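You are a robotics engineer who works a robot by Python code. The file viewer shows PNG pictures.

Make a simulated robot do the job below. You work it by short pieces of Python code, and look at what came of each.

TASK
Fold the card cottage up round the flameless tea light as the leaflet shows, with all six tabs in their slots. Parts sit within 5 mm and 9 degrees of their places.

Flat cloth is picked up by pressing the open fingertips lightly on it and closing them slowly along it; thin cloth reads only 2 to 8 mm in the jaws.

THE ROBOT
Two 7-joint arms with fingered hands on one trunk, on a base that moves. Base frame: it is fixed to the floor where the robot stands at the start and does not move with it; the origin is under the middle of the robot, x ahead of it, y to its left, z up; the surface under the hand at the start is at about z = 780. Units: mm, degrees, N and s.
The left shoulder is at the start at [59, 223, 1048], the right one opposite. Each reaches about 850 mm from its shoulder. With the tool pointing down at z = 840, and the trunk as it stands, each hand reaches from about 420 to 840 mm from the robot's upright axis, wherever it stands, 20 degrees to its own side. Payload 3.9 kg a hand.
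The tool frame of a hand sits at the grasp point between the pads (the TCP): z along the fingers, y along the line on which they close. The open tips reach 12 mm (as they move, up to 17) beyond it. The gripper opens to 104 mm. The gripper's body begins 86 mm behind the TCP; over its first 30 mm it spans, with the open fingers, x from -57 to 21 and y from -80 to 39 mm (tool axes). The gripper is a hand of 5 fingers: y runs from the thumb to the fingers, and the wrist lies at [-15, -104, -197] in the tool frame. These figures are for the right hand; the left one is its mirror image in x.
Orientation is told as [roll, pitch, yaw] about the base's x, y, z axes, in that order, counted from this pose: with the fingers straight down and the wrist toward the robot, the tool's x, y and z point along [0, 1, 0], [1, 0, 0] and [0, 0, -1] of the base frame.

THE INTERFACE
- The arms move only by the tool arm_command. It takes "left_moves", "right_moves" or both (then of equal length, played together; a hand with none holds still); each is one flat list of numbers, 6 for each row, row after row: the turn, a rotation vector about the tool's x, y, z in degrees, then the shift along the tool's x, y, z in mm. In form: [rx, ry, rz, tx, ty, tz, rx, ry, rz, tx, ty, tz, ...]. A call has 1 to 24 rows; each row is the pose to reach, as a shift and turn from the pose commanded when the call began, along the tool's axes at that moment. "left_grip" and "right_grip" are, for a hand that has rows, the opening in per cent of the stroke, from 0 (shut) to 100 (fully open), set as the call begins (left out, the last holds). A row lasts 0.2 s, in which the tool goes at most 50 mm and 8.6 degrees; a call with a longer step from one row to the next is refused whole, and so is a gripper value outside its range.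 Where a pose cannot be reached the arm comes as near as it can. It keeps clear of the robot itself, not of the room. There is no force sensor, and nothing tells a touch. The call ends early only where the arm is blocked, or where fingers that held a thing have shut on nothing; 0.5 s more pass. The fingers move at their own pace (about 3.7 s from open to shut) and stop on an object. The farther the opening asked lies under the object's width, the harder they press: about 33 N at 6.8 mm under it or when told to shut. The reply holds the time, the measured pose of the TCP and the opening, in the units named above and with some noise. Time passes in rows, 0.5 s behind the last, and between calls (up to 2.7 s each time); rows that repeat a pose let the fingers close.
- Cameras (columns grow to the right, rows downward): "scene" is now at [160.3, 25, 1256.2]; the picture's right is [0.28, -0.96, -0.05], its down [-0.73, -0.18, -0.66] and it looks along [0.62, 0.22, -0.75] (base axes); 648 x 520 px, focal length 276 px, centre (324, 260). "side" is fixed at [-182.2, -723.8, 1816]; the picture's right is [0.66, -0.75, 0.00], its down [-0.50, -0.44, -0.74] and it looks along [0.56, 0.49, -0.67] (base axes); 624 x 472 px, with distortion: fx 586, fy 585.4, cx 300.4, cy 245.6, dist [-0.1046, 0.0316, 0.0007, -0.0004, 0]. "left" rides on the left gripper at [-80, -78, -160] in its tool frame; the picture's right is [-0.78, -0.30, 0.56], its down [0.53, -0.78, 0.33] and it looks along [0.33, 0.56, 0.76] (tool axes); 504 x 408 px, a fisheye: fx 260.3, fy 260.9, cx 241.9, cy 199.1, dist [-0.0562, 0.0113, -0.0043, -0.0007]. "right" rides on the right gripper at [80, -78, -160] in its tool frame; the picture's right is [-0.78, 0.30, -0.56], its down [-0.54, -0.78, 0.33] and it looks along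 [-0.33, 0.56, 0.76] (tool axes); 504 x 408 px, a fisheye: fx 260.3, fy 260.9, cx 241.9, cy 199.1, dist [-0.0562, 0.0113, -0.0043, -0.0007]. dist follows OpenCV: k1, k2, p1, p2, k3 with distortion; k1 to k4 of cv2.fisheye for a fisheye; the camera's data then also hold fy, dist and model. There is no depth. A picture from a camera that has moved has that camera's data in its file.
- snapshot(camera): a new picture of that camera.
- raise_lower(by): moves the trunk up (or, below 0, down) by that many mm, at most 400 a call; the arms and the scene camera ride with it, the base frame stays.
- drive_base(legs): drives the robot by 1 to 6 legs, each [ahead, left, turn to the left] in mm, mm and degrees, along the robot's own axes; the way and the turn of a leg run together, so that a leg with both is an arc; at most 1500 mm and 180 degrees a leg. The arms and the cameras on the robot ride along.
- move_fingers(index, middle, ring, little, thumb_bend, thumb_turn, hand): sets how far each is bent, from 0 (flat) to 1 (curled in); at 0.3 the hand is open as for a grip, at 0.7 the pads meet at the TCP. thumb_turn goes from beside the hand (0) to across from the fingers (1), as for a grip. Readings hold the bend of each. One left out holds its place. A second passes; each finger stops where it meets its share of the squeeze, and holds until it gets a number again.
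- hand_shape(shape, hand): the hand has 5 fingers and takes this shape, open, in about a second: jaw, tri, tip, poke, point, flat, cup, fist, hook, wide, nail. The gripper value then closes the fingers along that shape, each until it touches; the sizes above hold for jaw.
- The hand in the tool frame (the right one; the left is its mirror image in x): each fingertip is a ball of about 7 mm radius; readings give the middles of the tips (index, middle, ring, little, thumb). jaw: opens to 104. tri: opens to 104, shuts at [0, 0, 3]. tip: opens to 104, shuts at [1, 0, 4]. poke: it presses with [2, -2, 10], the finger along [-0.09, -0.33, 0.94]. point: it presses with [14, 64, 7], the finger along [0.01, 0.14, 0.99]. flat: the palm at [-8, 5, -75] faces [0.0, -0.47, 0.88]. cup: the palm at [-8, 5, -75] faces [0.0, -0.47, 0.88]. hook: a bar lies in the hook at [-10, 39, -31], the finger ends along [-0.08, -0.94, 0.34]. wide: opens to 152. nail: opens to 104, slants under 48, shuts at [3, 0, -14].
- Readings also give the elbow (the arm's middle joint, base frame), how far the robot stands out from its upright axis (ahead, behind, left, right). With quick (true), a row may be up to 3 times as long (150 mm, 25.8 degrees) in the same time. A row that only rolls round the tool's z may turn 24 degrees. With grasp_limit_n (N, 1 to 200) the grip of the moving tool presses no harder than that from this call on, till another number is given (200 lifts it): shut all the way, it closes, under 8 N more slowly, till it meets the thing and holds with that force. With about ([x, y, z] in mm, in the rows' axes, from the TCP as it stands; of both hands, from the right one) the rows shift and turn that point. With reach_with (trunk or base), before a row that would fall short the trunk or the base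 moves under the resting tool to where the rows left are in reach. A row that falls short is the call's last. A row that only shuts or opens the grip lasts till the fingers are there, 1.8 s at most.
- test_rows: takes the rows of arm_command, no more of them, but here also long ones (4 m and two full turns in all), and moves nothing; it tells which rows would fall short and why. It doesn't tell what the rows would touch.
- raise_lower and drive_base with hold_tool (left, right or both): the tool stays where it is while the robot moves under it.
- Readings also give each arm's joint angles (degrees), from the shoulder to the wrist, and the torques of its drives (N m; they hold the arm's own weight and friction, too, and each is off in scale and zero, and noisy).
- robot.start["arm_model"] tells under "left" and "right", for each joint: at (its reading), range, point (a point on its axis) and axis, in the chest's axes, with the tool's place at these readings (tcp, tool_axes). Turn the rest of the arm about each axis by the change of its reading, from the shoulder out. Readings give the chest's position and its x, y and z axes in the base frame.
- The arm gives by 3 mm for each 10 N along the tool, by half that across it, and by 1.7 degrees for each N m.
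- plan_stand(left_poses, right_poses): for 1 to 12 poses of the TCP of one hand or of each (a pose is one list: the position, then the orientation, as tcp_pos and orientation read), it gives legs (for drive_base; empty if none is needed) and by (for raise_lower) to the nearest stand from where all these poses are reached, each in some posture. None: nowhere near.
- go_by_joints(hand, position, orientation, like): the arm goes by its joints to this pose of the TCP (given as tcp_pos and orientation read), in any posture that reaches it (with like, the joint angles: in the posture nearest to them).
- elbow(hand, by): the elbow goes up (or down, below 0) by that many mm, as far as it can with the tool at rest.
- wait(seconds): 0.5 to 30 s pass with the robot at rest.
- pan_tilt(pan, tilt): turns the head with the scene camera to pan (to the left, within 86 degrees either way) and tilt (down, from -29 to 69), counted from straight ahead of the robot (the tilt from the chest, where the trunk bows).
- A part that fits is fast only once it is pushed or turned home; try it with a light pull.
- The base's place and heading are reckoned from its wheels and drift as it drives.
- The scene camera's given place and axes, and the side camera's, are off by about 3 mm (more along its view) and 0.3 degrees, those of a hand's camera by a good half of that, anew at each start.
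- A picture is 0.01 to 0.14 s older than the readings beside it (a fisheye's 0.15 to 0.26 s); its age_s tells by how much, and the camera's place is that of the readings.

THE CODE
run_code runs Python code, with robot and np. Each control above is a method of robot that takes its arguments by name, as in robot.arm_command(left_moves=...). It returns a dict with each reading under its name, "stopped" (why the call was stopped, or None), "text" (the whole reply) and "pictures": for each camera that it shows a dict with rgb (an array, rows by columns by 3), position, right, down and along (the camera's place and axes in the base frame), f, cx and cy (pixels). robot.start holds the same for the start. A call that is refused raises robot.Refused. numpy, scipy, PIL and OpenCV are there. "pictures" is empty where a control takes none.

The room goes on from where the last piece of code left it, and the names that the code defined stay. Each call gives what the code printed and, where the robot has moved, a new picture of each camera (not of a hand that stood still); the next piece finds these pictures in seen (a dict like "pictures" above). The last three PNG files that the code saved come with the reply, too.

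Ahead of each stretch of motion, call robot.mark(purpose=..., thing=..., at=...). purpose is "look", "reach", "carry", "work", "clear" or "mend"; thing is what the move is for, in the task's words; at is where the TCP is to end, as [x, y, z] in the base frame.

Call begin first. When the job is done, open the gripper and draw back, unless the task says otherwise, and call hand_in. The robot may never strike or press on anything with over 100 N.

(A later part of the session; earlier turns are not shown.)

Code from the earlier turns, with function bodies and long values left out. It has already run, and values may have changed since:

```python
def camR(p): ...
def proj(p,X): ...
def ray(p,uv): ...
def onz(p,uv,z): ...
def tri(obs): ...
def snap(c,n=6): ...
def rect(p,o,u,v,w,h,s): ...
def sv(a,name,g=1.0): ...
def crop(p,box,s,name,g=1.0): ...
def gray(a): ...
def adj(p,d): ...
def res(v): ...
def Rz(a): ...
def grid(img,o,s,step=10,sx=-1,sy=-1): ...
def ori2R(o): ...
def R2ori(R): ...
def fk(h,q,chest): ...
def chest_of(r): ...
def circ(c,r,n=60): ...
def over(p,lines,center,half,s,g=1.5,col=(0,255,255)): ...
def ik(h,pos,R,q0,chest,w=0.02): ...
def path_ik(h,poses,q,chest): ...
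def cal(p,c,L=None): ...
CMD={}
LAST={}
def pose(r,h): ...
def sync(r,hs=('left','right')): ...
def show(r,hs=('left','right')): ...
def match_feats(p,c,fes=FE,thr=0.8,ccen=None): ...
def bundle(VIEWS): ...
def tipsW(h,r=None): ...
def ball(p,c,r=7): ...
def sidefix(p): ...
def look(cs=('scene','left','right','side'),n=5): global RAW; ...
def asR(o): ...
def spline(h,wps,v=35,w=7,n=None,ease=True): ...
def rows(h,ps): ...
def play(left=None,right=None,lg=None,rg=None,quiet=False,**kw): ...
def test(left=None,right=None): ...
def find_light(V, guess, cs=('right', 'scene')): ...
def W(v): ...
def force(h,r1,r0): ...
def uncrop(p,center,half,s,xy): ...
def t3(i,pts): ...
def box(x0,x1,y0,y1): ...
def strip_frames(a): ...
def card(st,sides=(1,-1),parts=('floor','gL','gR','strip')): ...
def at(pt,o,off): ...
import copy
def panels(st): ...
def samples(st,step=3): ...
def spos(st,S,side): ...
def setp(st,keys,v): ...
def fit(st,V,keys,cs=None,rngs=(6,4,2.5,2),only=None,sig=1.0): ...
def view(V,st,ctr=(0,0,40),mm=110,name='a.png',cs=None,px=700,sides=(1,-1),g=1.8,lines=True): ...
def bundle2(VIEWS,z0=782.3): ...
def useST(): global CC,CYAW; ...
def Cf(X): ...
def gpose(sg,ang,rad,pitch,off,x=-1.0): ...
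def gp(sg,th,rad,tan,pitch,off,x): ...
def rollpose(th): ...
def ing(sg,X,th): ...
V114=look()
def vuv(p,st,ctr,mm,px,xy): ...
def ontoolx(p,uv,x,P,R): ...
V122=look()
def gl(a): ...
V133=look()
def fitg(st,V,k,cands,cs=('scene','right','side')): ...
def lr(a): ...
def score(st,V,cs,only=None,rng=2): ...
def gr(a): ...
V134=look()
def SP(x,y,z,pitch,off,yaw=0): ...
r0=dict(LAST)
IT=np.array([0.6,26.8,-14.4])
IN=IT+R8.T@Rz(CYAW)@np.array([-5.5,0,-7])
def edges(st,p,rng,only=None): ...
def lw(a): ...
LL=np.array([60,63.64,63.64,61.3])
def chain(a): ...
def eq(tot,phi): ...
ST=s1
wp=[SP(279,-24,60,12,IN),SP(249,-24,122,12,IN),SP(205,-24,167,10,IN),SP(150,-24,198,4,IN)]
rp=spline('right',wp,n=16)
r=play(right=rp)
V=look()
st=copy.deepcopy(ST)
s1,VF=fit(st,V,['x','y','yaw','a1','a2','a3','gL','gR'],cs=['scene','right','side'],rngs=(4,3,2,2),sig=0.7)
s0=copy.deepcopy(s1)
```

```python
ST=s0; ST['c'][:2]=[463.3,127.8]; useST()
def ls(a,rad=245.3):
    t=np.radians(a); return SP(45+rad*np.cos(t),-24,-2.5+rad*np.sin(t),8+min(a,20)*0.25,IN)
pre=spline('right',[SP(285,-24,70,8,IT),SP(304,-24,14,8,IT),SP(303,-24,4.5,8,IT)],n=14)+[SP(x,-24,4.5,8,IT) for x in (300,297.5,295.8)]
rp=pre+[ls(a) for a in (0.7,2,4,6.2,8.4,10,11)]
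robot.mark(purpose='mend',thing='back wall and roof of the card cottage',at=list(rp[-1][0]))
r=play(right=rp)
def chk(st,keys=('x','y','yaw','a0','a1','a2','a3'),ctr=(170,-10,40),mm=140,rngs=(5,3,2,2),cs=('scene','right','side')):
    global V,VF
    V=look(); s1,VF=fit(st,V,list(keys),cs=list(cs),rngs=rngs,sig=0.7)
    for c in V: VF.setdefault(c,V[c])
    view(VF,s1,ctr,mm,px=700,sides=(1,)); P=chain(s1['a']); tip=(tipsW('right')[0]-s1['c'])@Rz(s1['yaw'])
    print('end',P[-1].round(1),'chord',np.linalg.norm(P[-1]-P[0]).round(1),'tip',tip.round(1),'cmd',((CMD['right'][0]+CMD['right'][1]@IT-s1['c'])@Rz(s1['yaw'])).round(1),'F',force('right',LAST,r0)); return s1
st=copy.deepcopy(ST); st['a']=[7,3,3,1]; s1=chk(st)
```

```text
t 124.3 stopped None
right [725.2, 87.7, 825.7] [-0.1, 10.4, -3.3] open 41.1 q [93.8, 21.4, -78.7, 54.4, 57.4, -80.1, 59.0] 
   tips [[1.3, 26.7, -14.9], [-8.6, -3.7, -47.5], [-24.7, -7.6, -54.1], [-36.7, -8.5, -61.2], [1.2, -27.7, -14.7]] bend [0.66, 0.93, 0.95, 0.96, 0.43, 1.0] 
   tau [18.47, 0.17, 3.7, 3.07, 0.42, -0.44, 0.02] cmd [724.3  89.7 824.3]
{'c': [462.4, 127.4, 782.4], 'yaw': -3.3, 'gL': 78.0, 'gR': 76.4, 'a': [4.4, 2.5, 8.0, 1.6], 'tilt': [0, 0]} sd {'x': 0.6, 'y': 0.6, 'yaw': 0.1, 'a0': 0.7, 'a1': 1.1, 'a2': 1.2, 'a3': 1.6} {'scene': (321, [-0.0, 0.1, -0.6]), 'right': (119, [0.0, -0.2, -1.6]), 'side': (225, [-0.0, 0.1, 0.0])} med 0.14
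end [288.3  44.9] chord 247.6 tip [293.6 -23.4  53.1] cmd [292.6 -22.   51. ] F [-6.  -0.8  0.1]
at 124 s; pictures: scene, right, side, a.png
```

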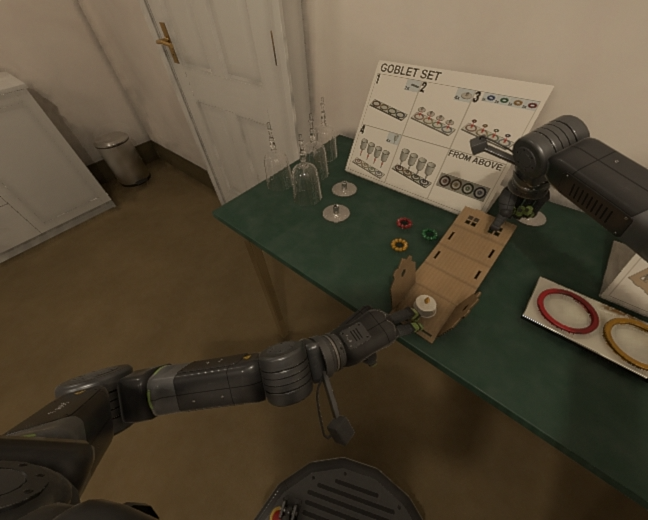

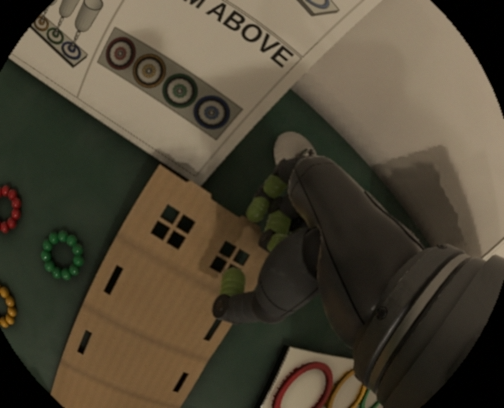

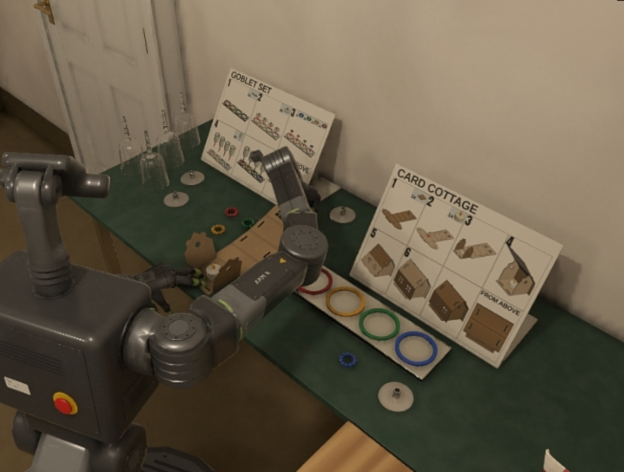

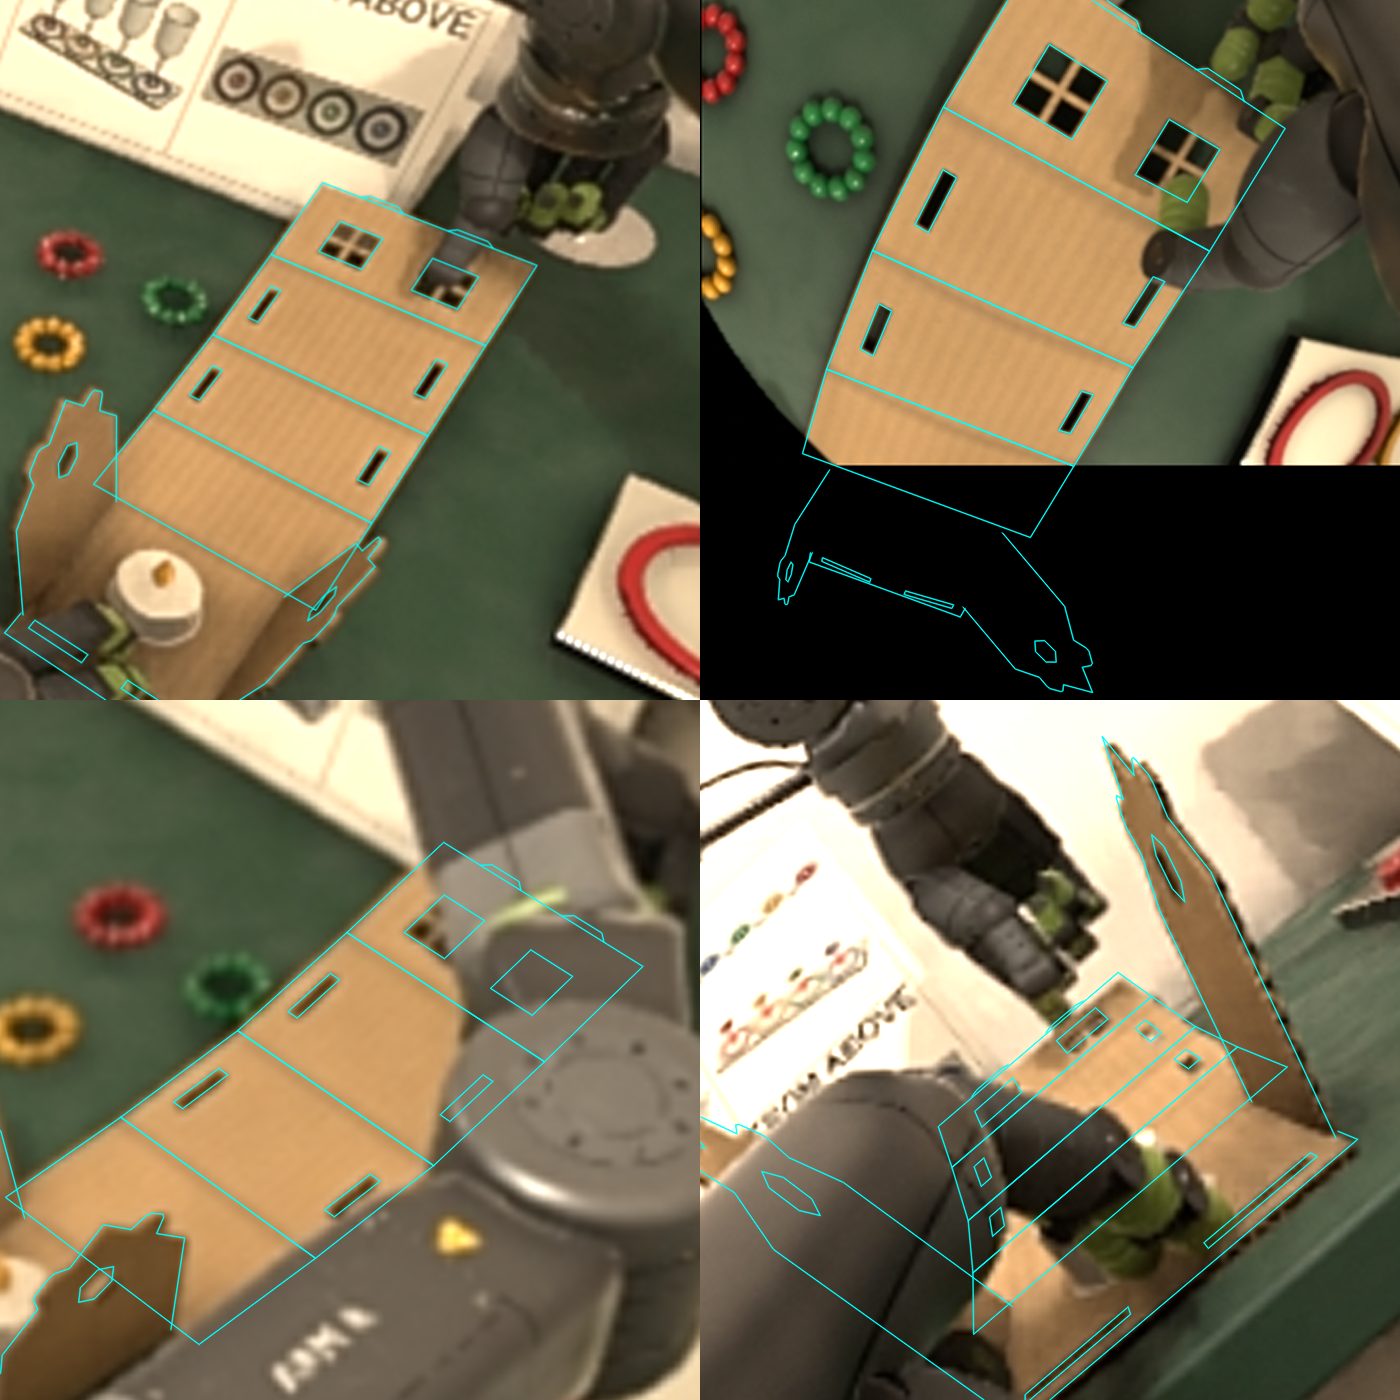

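```python
rp=[ls(a) for a in (11.8,13.5,15.8,18.2,20.6,22.7,24)]
robot.mark(purpose='work',thing='back wall and roof of the card cottage',at=list(rp[-1][0]))
r=play(right=rp)
st=copy.deepcopy(s1); st['a']=[16,3,11,2]; s1=chk(st,ctr=(160,-10,60),rngs=(7,5,3,2))
```

```text
t 126.0 stopped None
right [707.3, 90.7, 878.2] [0.0, 12.8, -3.1] open 40.1 q [98.0, 21.6, -75.8, 56.5, 60.3, -87.6, 58.1] 
   tips [[1.3, 26.9, -13.7], [-8.6, -3.7, -47.5], [-24.7, -7.6, -54.1], [-36.7, -8.5, -61.2], [1.2, -27.7, -14.7]] bend [0.65, 0.93, 0.95, 0.96, 0.43, 1.0] 
   tau [18.88, -0.28, 3.89, 2.02, 0.08, -0.07, 0.05] cmd [707.5  90.5 878.2]
{'c': [462.2, 127.1, 782.4], 'yaw': -3.1, 'gL': 78.0, 'gR': 76.4, 'a': [11.8, 7.7, 10.5, 1.9], 'tilt': [0, 0]} sd {'x': 0.7, 'y': 0.6, 'yaw': 0.1, 'a0': 0.6, 'a1': 1.0, 'a2': 1.1, 'a3': 1.9} {'scene': (295, [0.3, 0.0, -1.2]), 'right': (140, [-0.3, -0.1, 0.5]), 'side': (221, [-0.0, 0.1, -0.0])} med 0.15
end [271.   96.4] chord 246.1 tip [275.9 -22.  103.2] cmd [276.3 -22.8 103.8] F [-3.3  0.  -0.6]
at 126 s; pictures: scene, right, side, a.png
```

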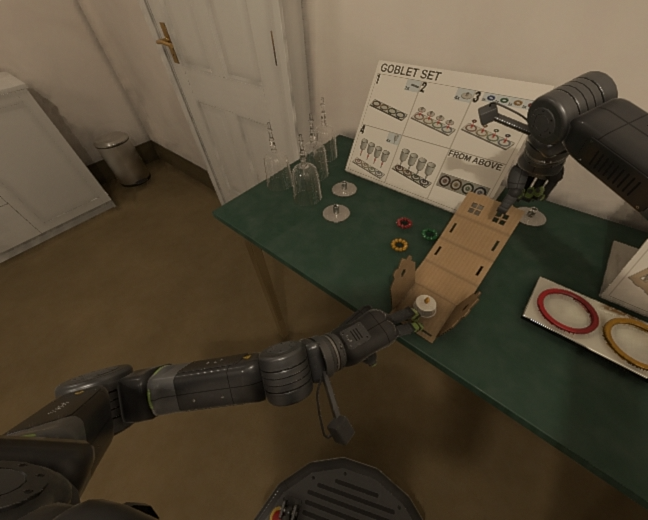

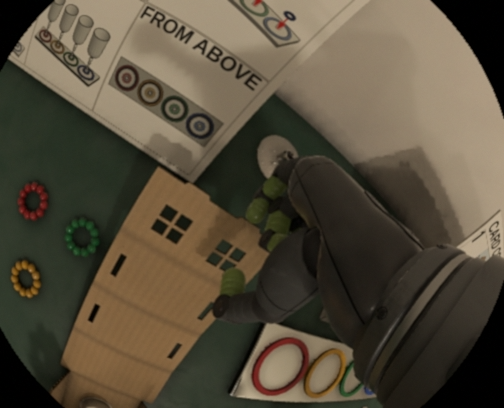

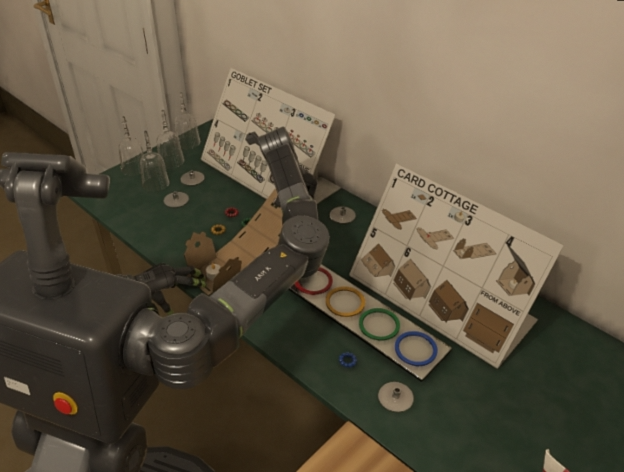

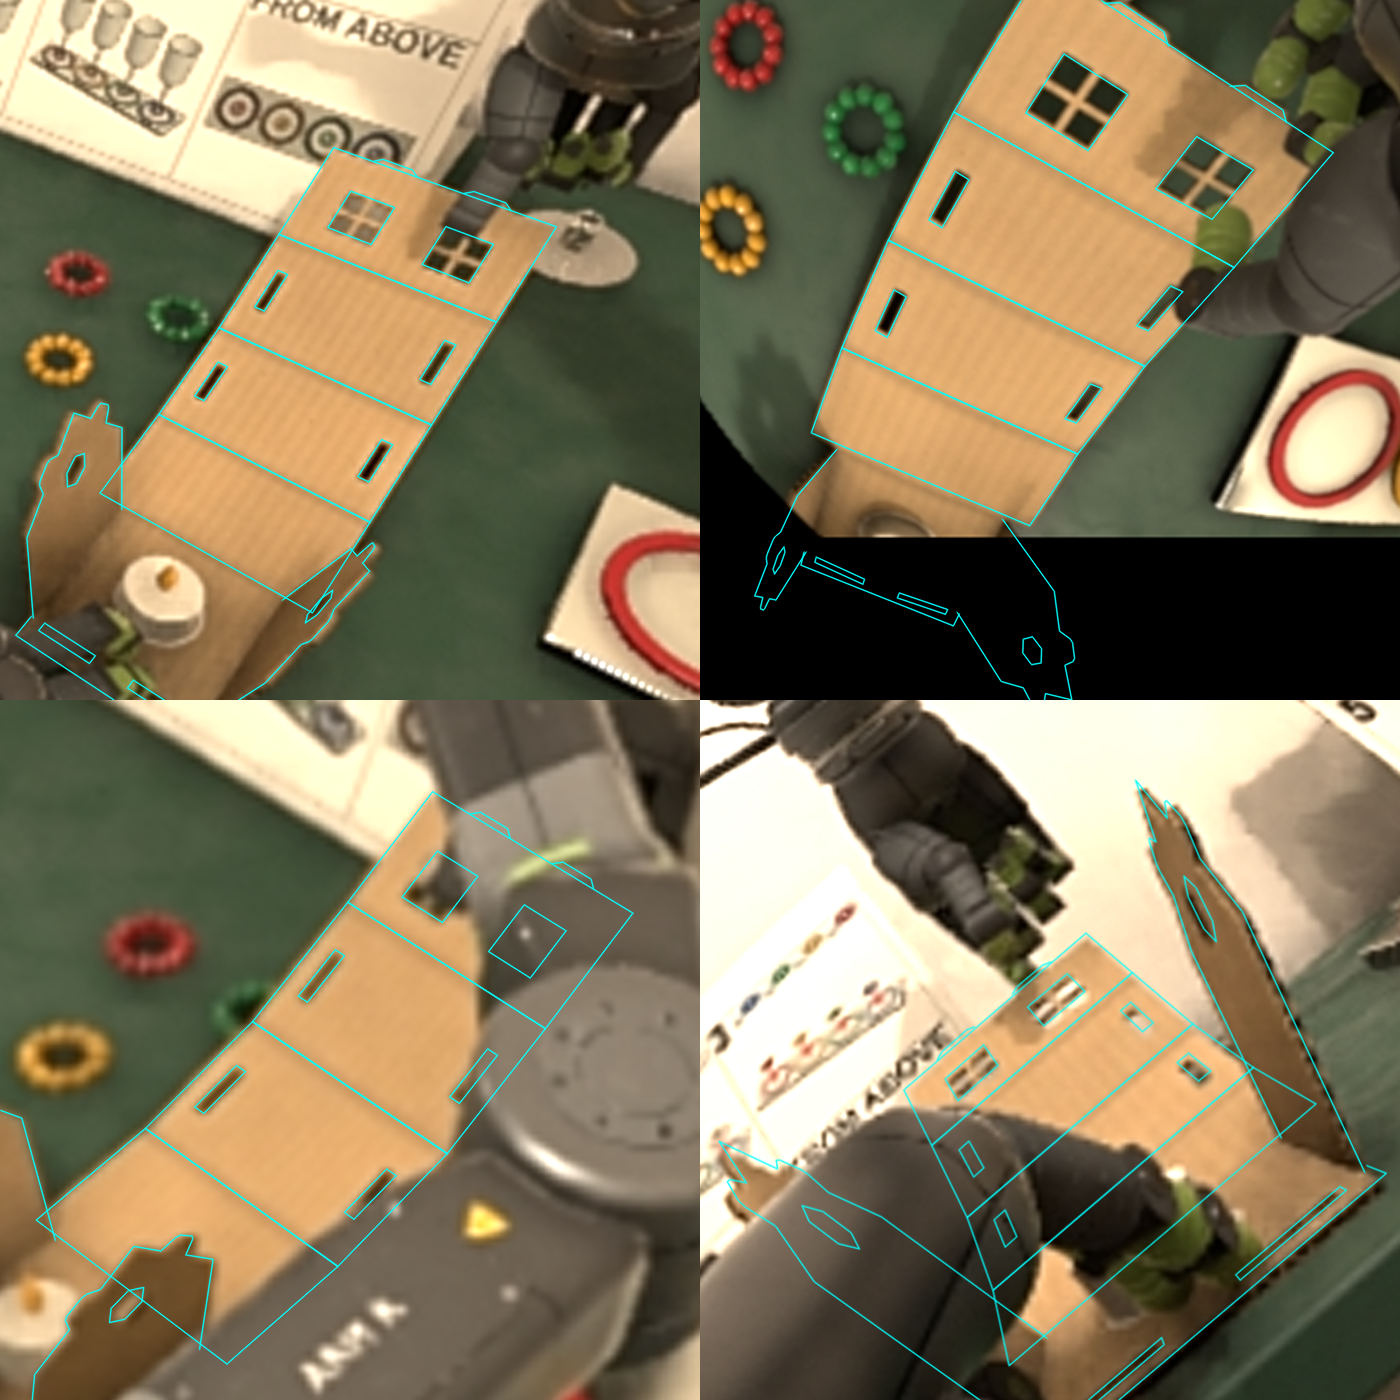

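```python
rp=[ls(a,245.3-2.8*(a-24)/18) for a in (25,27,29.5,32.3,35.2,38,40.4,42)]
robot.mark(purpose='work',thing='back wall and roof of the card cottage',at=list(rp[-1][0]))
r=play(right=rp)
st=copy.deepcopy(s1); st['a']=[25,11,14,3]; s1=chk(st,ctr=(140,-10,85),rngs=(7,5,3,2))
```

```text
t 128.1 stopped None
right [663.8, 93.4, 940.6] [-0.1, 12.9, -3.1] open 40.4 q [103.4, 24.3, -74.9, 67.7, 64.0, -96.8, 64.2] 
   tips [[2.5, 26.5, -14.1], [-8.6, -3.7, -47.5], [-24.7, -7.6, -54.1], [-36.7, -8.5, -61.2], [1.2, -27.7, -14.7]] bend [0.65, 0.93, 0.95, 0.96, 0.43, 1.0] 
   tau [19.01, 0.87, 4.17, 1.07, -0.42, 0.18, -0.03] cmd [663.7  92.8 940.7]
{'c': [462.1, 128.0, 782.4], 'yaw': -3.2, 'gL': 78.0, 'gR': 76.4, 'a': [1.8, -2.0, 1.0, 3.1], 'tilt': [0, 0]} sd {'x': 0.8, 'y': 0.7, 'yaw': 0.1, 'a0': 0.6, 'a1': 1.2, 'a2': 1.3, 'a3': 1.6} {'scene': (304, [0.3, 0.5, -0.3]), 'right': (260, [-0.4, -0.5, -1.5]), 'side': (225, [0.0, 0.0, -0.1])} med 0.2
end [293.4   5.5] chord 248.5 tip [232.3 -20.8 166. ] cmd [232.6 -23.2 166.3] F [-0.4 -0.5 -0.7]
at 128 s; pictures: scene, right, side, a.png
```

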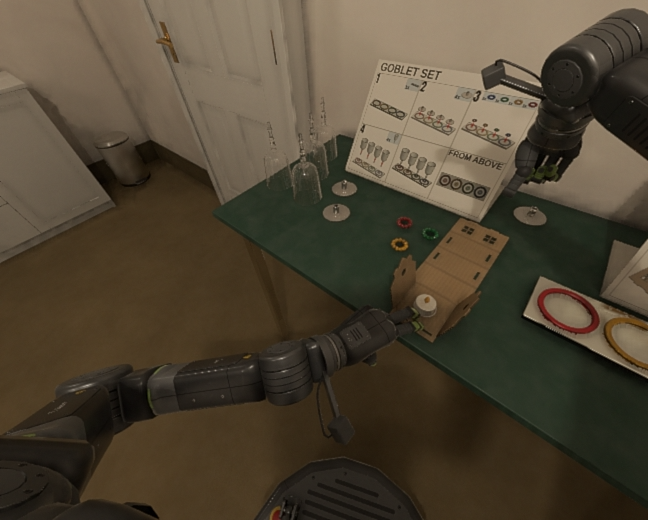

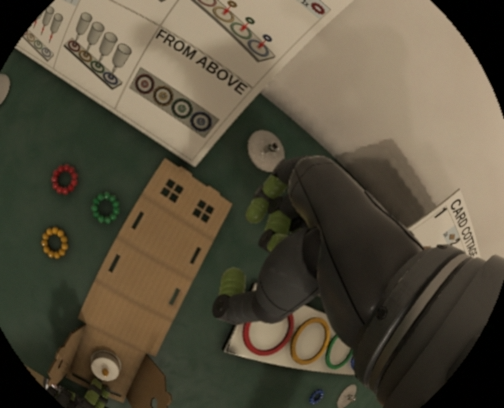

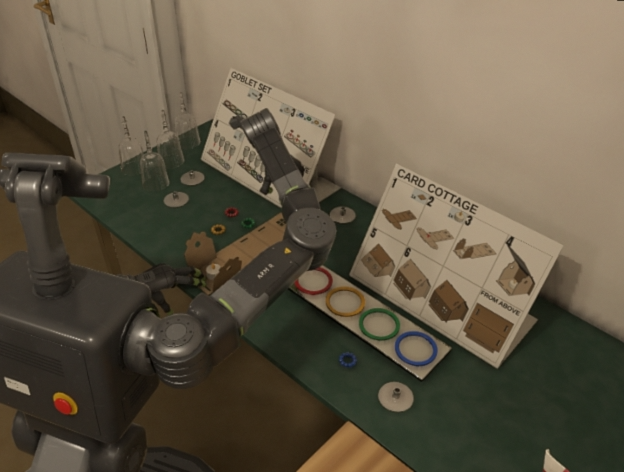

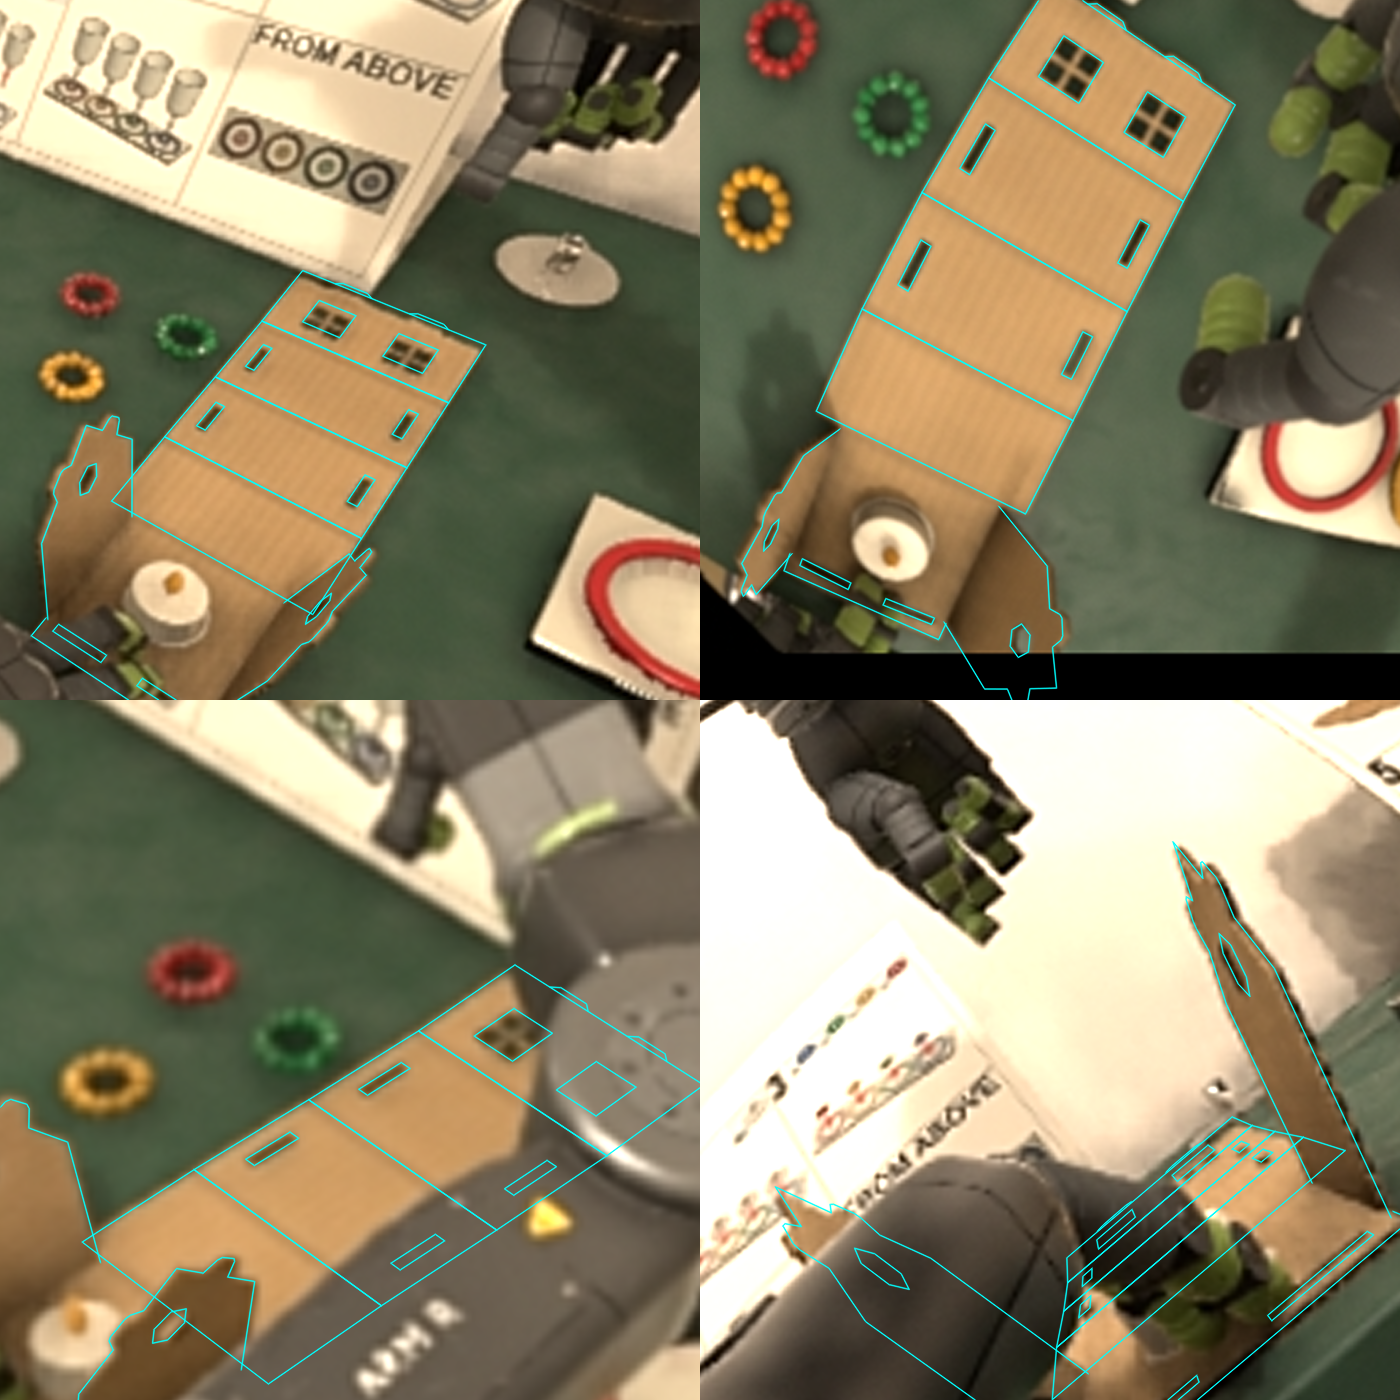

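```python
ims=[]
for Vx,p_,o_ in [(V114,[486.8,114.7,849.4],[-0.1,6.2,87.0]),(V122,[492.8,104.2,843.6],[0.2,4.2,86.9]),(V133,[490.8,92.3,832.3],[0.2,-1.9,86.9]),(V134,[490.6,156.9,854.5],[0,-47.9,87.1])]:
    R=ori2R(o_); p=np.array(p_)
    a=rect(Vx['left'],p+R@[1,70,-55],R@[0,-1,0],R@[0,0,1],130,60,7)
    ims.append(grid(255*(a/170).clip(0,1)**0.7,(70,-55),7,sx=-1,sy=1))
sv(np.vstack([np.hstack(ims[:2]),np.hstack(ims[2:])]),'a.png')
st=copy.deepcopy(s1); st['a']=[0,0,0,0]
s2,VF=fit(st,V,['x','y','yaw','a2','a3'],cs=['scene','right','side'],rngs=(3,2,2),sig=0.7); VF['left']=V['left']
s2['a']=[0,0,0,0]; view(VF,s2,(260,-20,0),55,px=600,sides=(1,),name='b.png',cs=['scene','right','left'])
```

```text
{'c': [462.9, 127.7, 782.4], 'yaw': -3.1, 'gL': 78.0, 'gR': 76.4, 'a': [0.0, 0.0, 1.4, -0.6], 'tilt': [0, 0]} sd {'x': 0.7, 'y': 0.8, 'yaw': 0.1, 'a2': 0.6, 'a3': 1.2} {'scene': (316, [0.2, 0.4, -0.9]), 'right': (260, [-0.2, -0.7, -3.0]), 'side': (225, [0.0, 0.1, 0.0])} med 0.17
at 128 s; pictures: a.png, b.png
```

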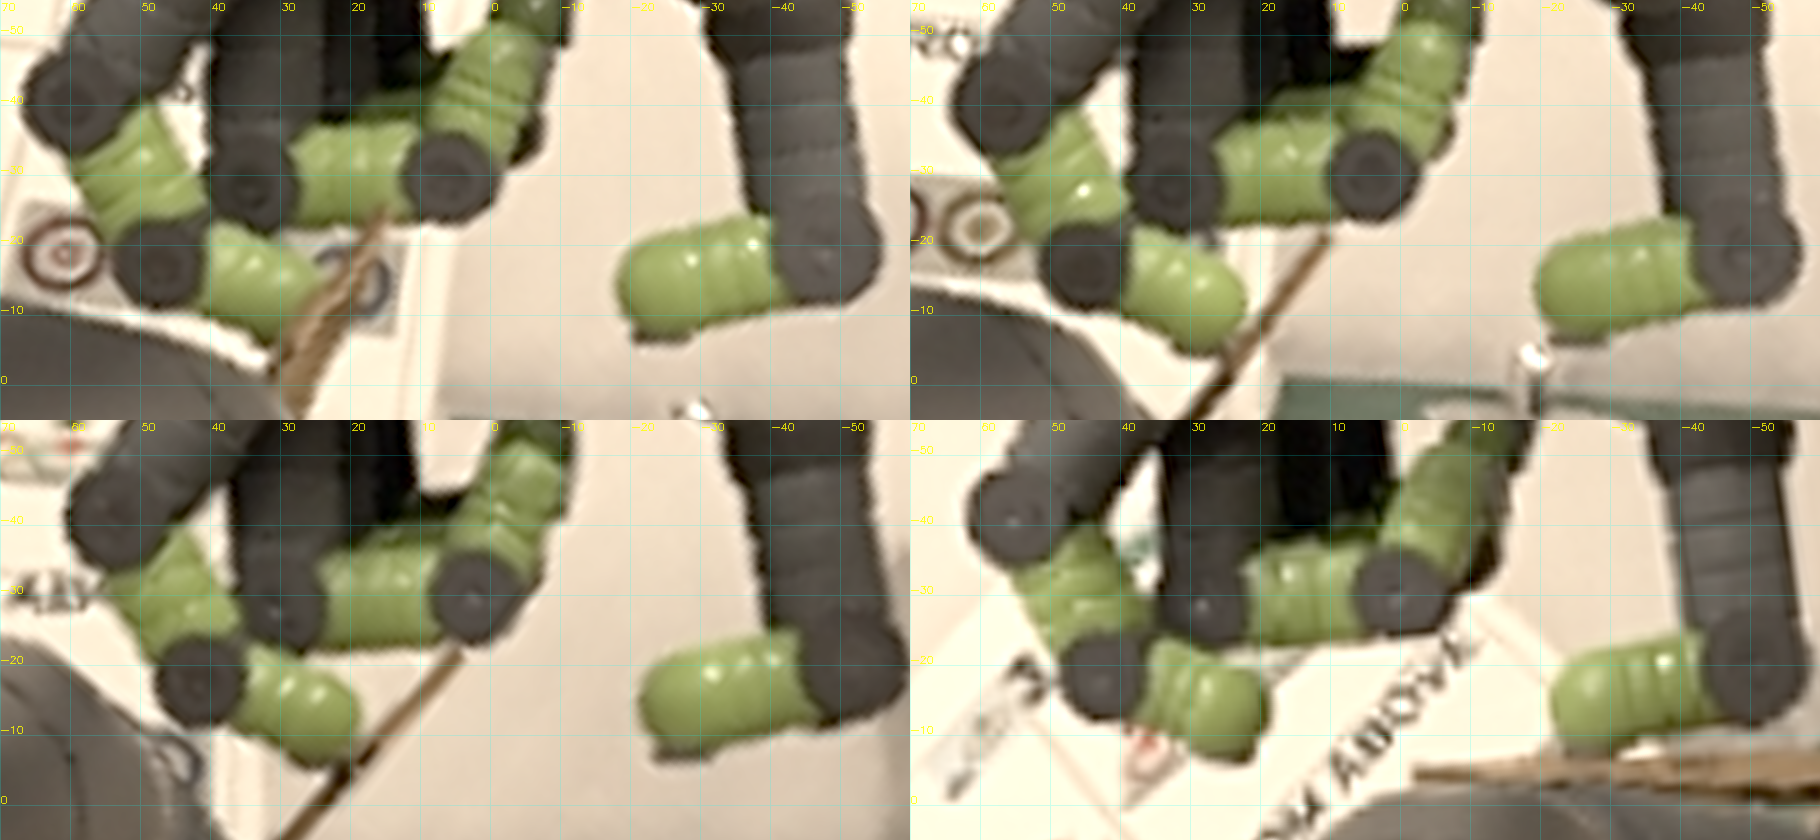

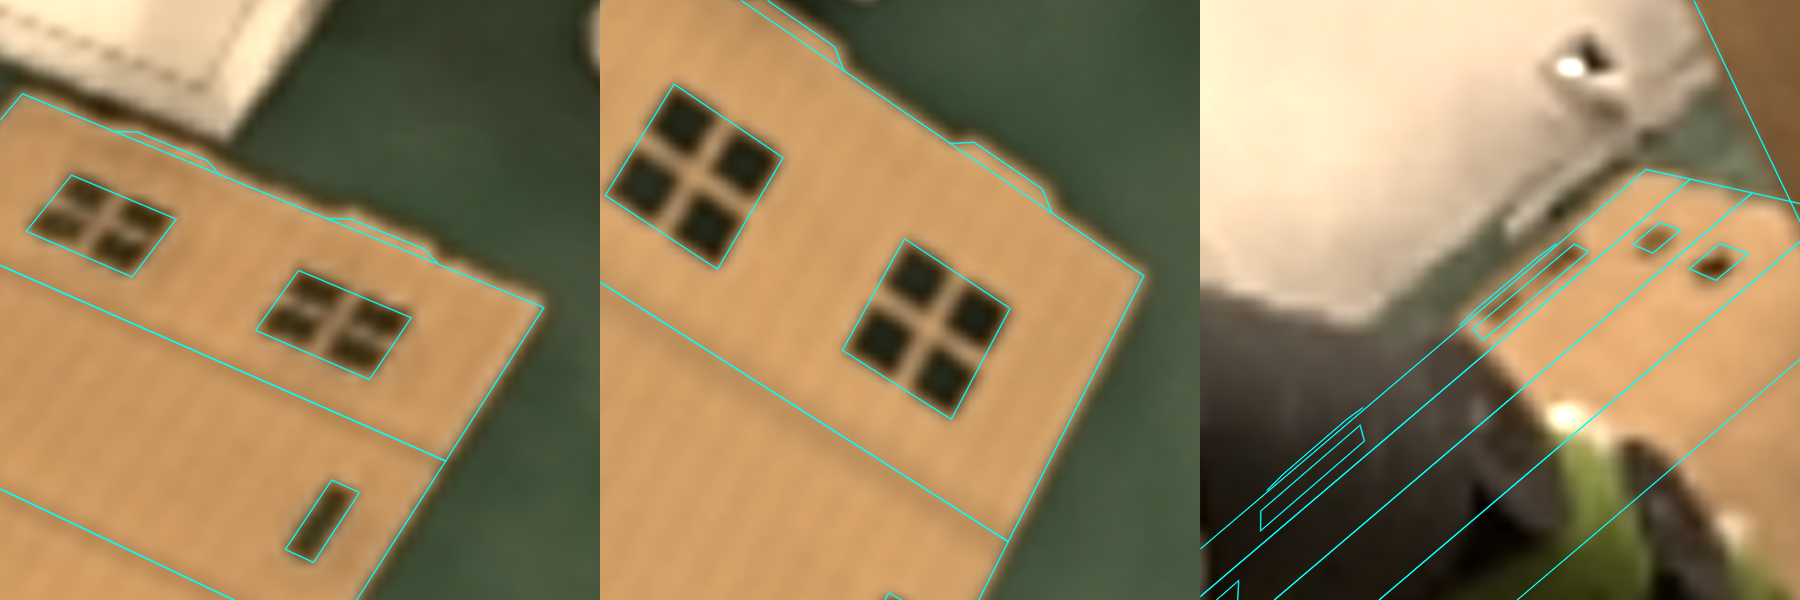

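```python
ST=copy.deepcopy(s2); ST['c'][:2]=[462.6,127.6]; useST()
robot.mark(purpose='mend',thing='back wall and roof of the card cottage',at=list(W([235,-38,50])))
r=robot.hand_shape(shape='point',hand='right'); show(r,['right'])
IT=np.array(r['right_fingertips'][0]); IN=IT+np.array([0,-6.7,2.0])
pre=spline('right',[SP(285,-24,80,6,IT),SP(306,-24,16,1,IT),SP(305,-24,3.4,0,IT)],n=12)
test(right=pre)
r=play(right=pre); r0=dict(LAST)
st=copy.deepcopy(ST); st['a']=[0,0,1.2,0]; s1=chk(st,keys=('x','y','yaw','a2'),ctr=(285,-24,5),mm=50,rngs=(4,3,2))
```

```text
t 129.7 stopped None
right [664.1, 93.3, 940.4] [-0.1, 12.7, -3.1] open 0.0 q [103.4, 24.3, -74.9, 67.5, 64.0, -96.8, 64.1] 
   tips [[13.9, 63.5, -0.1], [-9.4, -8.0, -52.1], [-24.8, -11.1, -57.5], [-36.6, -10.1, -62.4], [18.4, 35.0, -27.2]] bend [0.28, 0.97, 0.96, 0.97, 1.0, 0.59] 
   tau [18.45, 0.01, 4.2, 0.74, -0.47, 0.21, 0.03] cmd [663.7  92.8 940.7]
every row is in reach
right fingertips at the last pose, as now bent (base frame): [[766.0, 87.0, 786.0], [693.0, 68.0, 838.0], [689.0, 52.0, 843.0], [690.0, 40.0, 849.0], [736.0, 93.0, 813.0]]
t 132.6 stopped None
right [702.0, 76.9, 785.0] [0.2, 0.1, -3.0] open 0.0 q [87.8, 29.4, -82.0, 75.0, 44.1, -77.6, 74.6] 
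   tips [[14.0, 62.9, 0.1], [-8.2, -7.2, -57.8], [-25.2, -9.9, -62.0], [-37.0, -10.1, -67.3], [17.9, 31.2, -26.7]] bend [0.28, 1.0, 1.0, 1.0, 0.99, 0.87] 
   tau [16.99, 2.12, 4.15, 1.72, -0.6, 0.08, 0.15] cmd [701.7  76.5 785.7]
{'c': [463.5, 127.5, 782.4], 'yaw': -3.1, 'gL': 78.0, 'gR': 76.4, 'a': [0.0, 0.0, 1.7, 0.0], 'tilt': [0, 0]} sd {'x': 1.2, 'y': 0.6, 'yaw': 0.1, 'a2': 0.3} {'scene': (303, [1.3, 0.1, -0.9]), 'right': (126, [-1.3, -0.2, 2.3]), 'side': (269, [-0.0, 0.1, 0.0])} med 0.08
end [293.5   2.5] chord 248.6 tip [303.8 -23.3   2.4] cmd [304.1 -24.    3.4] F [0. 0. 0.]
at 133 s; pictures: scene, right, side, a.png
```

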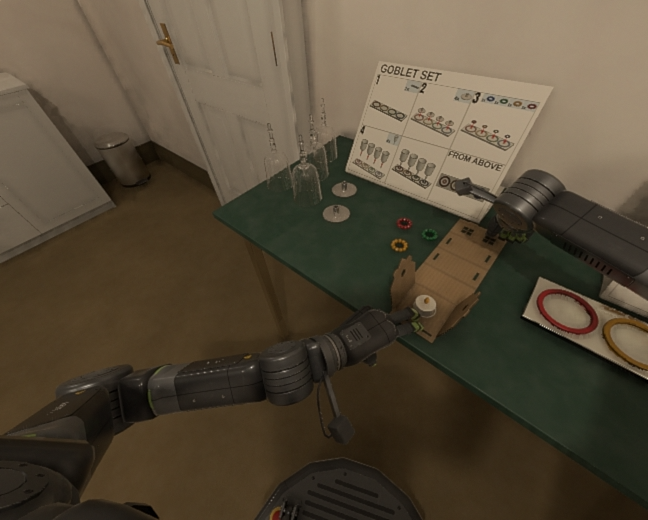

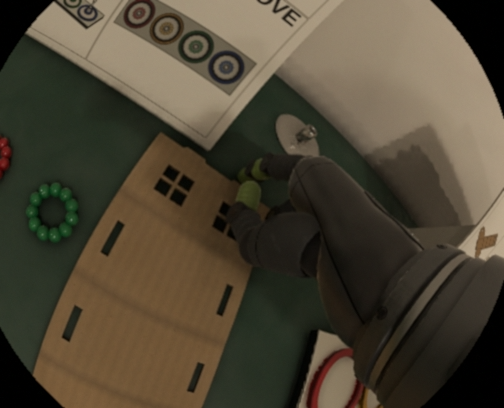

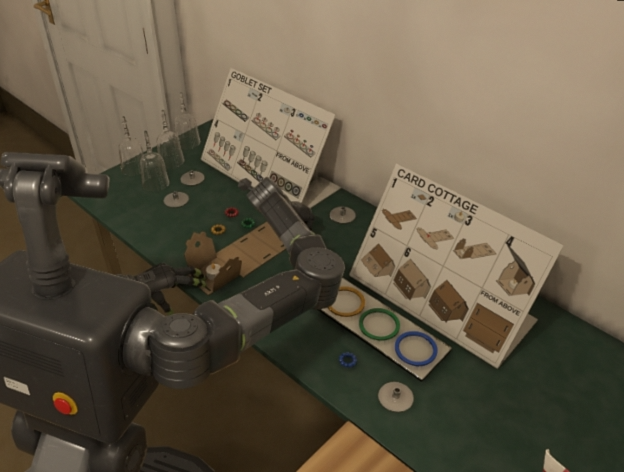

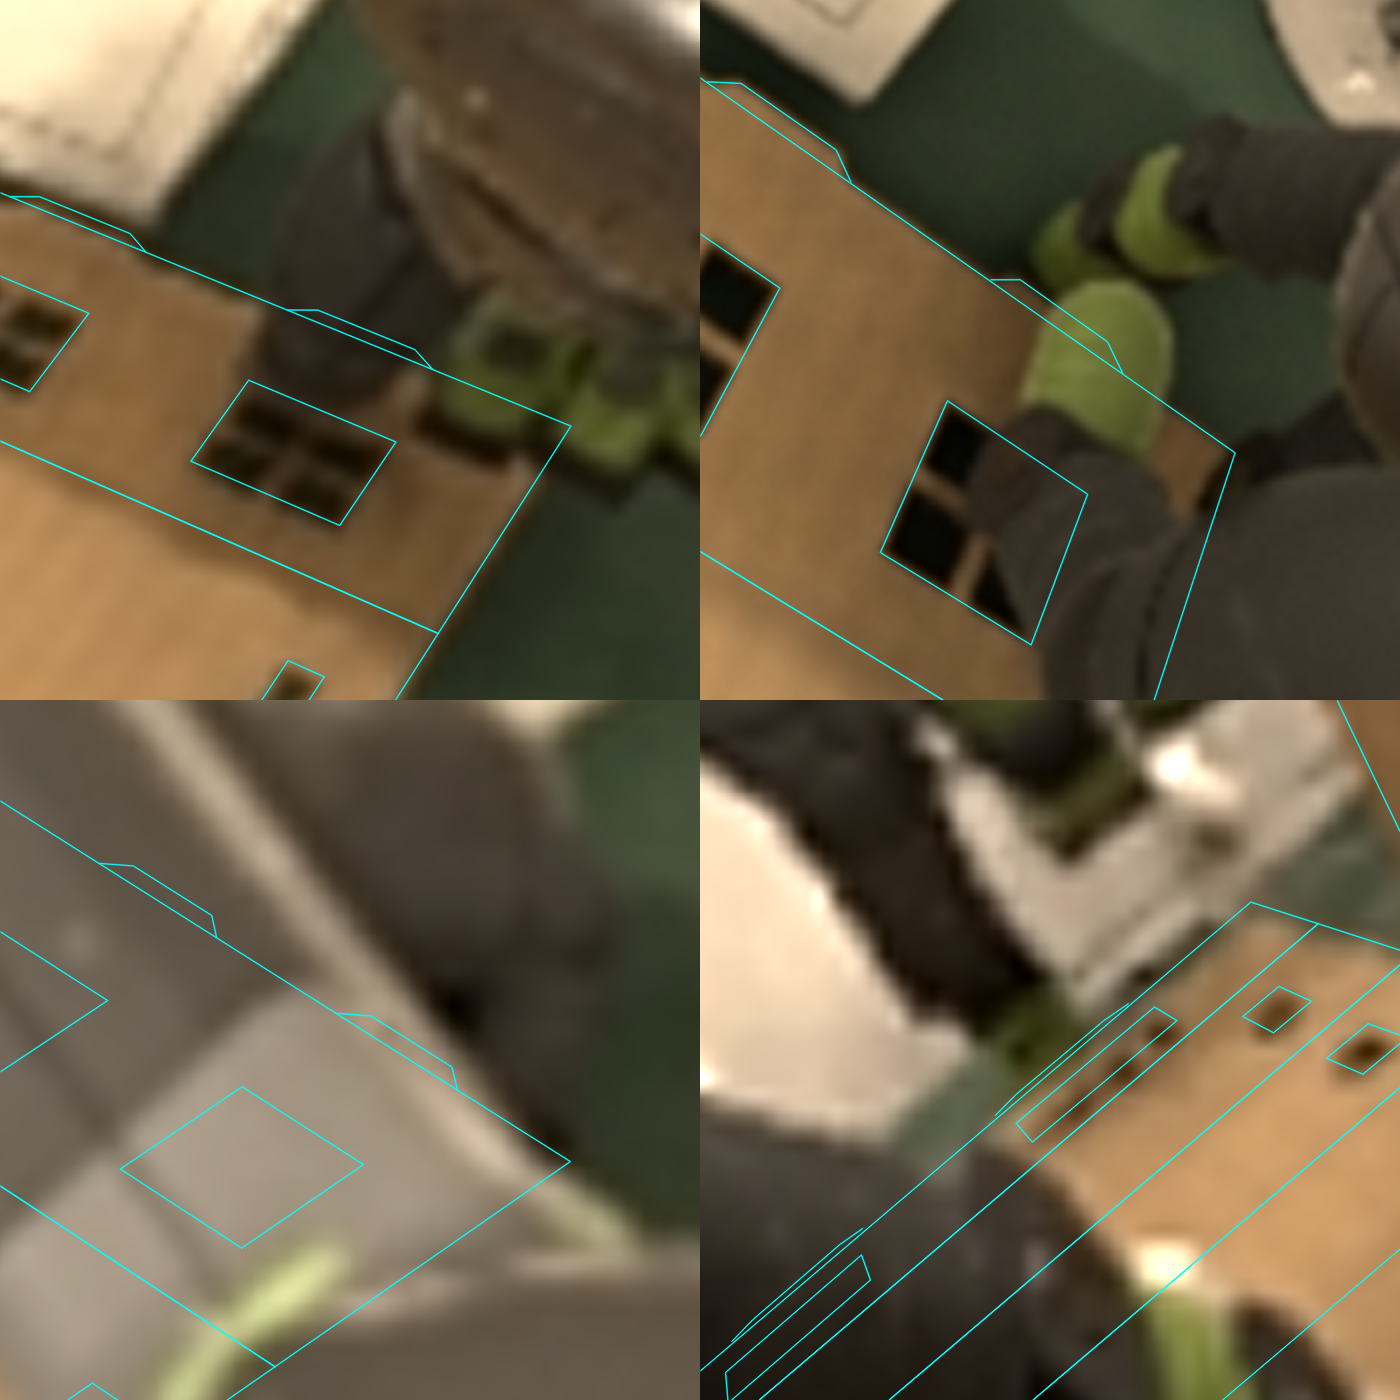

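```python
def ls(a,rad,pitch):
    t=np.radians(a); return SP(45+rad*np.cos(t),-24,-1.2+rad*np.sin(t),pitch,IN)
rp=[SP(x,-24,3.4,0,IT) for x in (302,299,297.2)]+[ls(a,245.5-1.5*max(a-15,0)/15,a*0.2) for a in (1.3,2.8,5,8,11.5,15,18.5,22,25.3,28,30)]
robot.mark(purpose='work',thing='back wall and roof of the card cottage',at=list(rp[-1][0]))
r=play(right=rp)
st=copy.deepcopy(ST); st['a']=[16,9,13,2]; s1=chk(st,ctr=(150,-10,70),rngs=(7,5,3,2))
```

```text
t 135.8 stopped None
right [659.1, 77.9, 910.7] [0.1, 5.7, -3.4] open 0.0 q [100.0, 30.4, -77.2, 80.8, 57.6, -93.7, 71.7] 
   tips [[13.9, 62.2, -0.3], [-8.2, -7.2, -57.8], [-25.2, -9.9, -62.0], [-37.0, -10.1, -67.3], [17.9, 31.2, -26.7]] bend [0.29, 1.0, 1.0, 1.0, 0.99, 0.87] 
   tau [16.63, 0.44, 4.63, 2.07, 0.22, -0.21, 0.01] cmd [660.2  78.8 911. ]
{'c': [462.9, 127.5, 782.4], 'yaw': -3.2, 'gL': 78.0, 'gR': 76.4, 'a': [12.9, 11.1, 13.2, 5.2], 'tilt': [0, 0]} sd {'x': 0.6, 'y': 0.7, 'yaw': 0.1, 'a0': 0.5, 'a1': 1.0, 'a2': 1.0, 'a3': 1.4} {'scene': (301, [-0.2, 0.2, -0.6]), 'right': (178, [0.1, -0.7, -0.0]), 'side': (281, [0.0, 0.3, -0.0])} med 0.23
end [257.5 118. ] chord 243.7 tip [260.6 -24.9 122.4] cmd [262.9 -23.6 122.1] F [-4.2  0.1  0.3]
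at 136 s; pictures: scene, right, side, a.png
```

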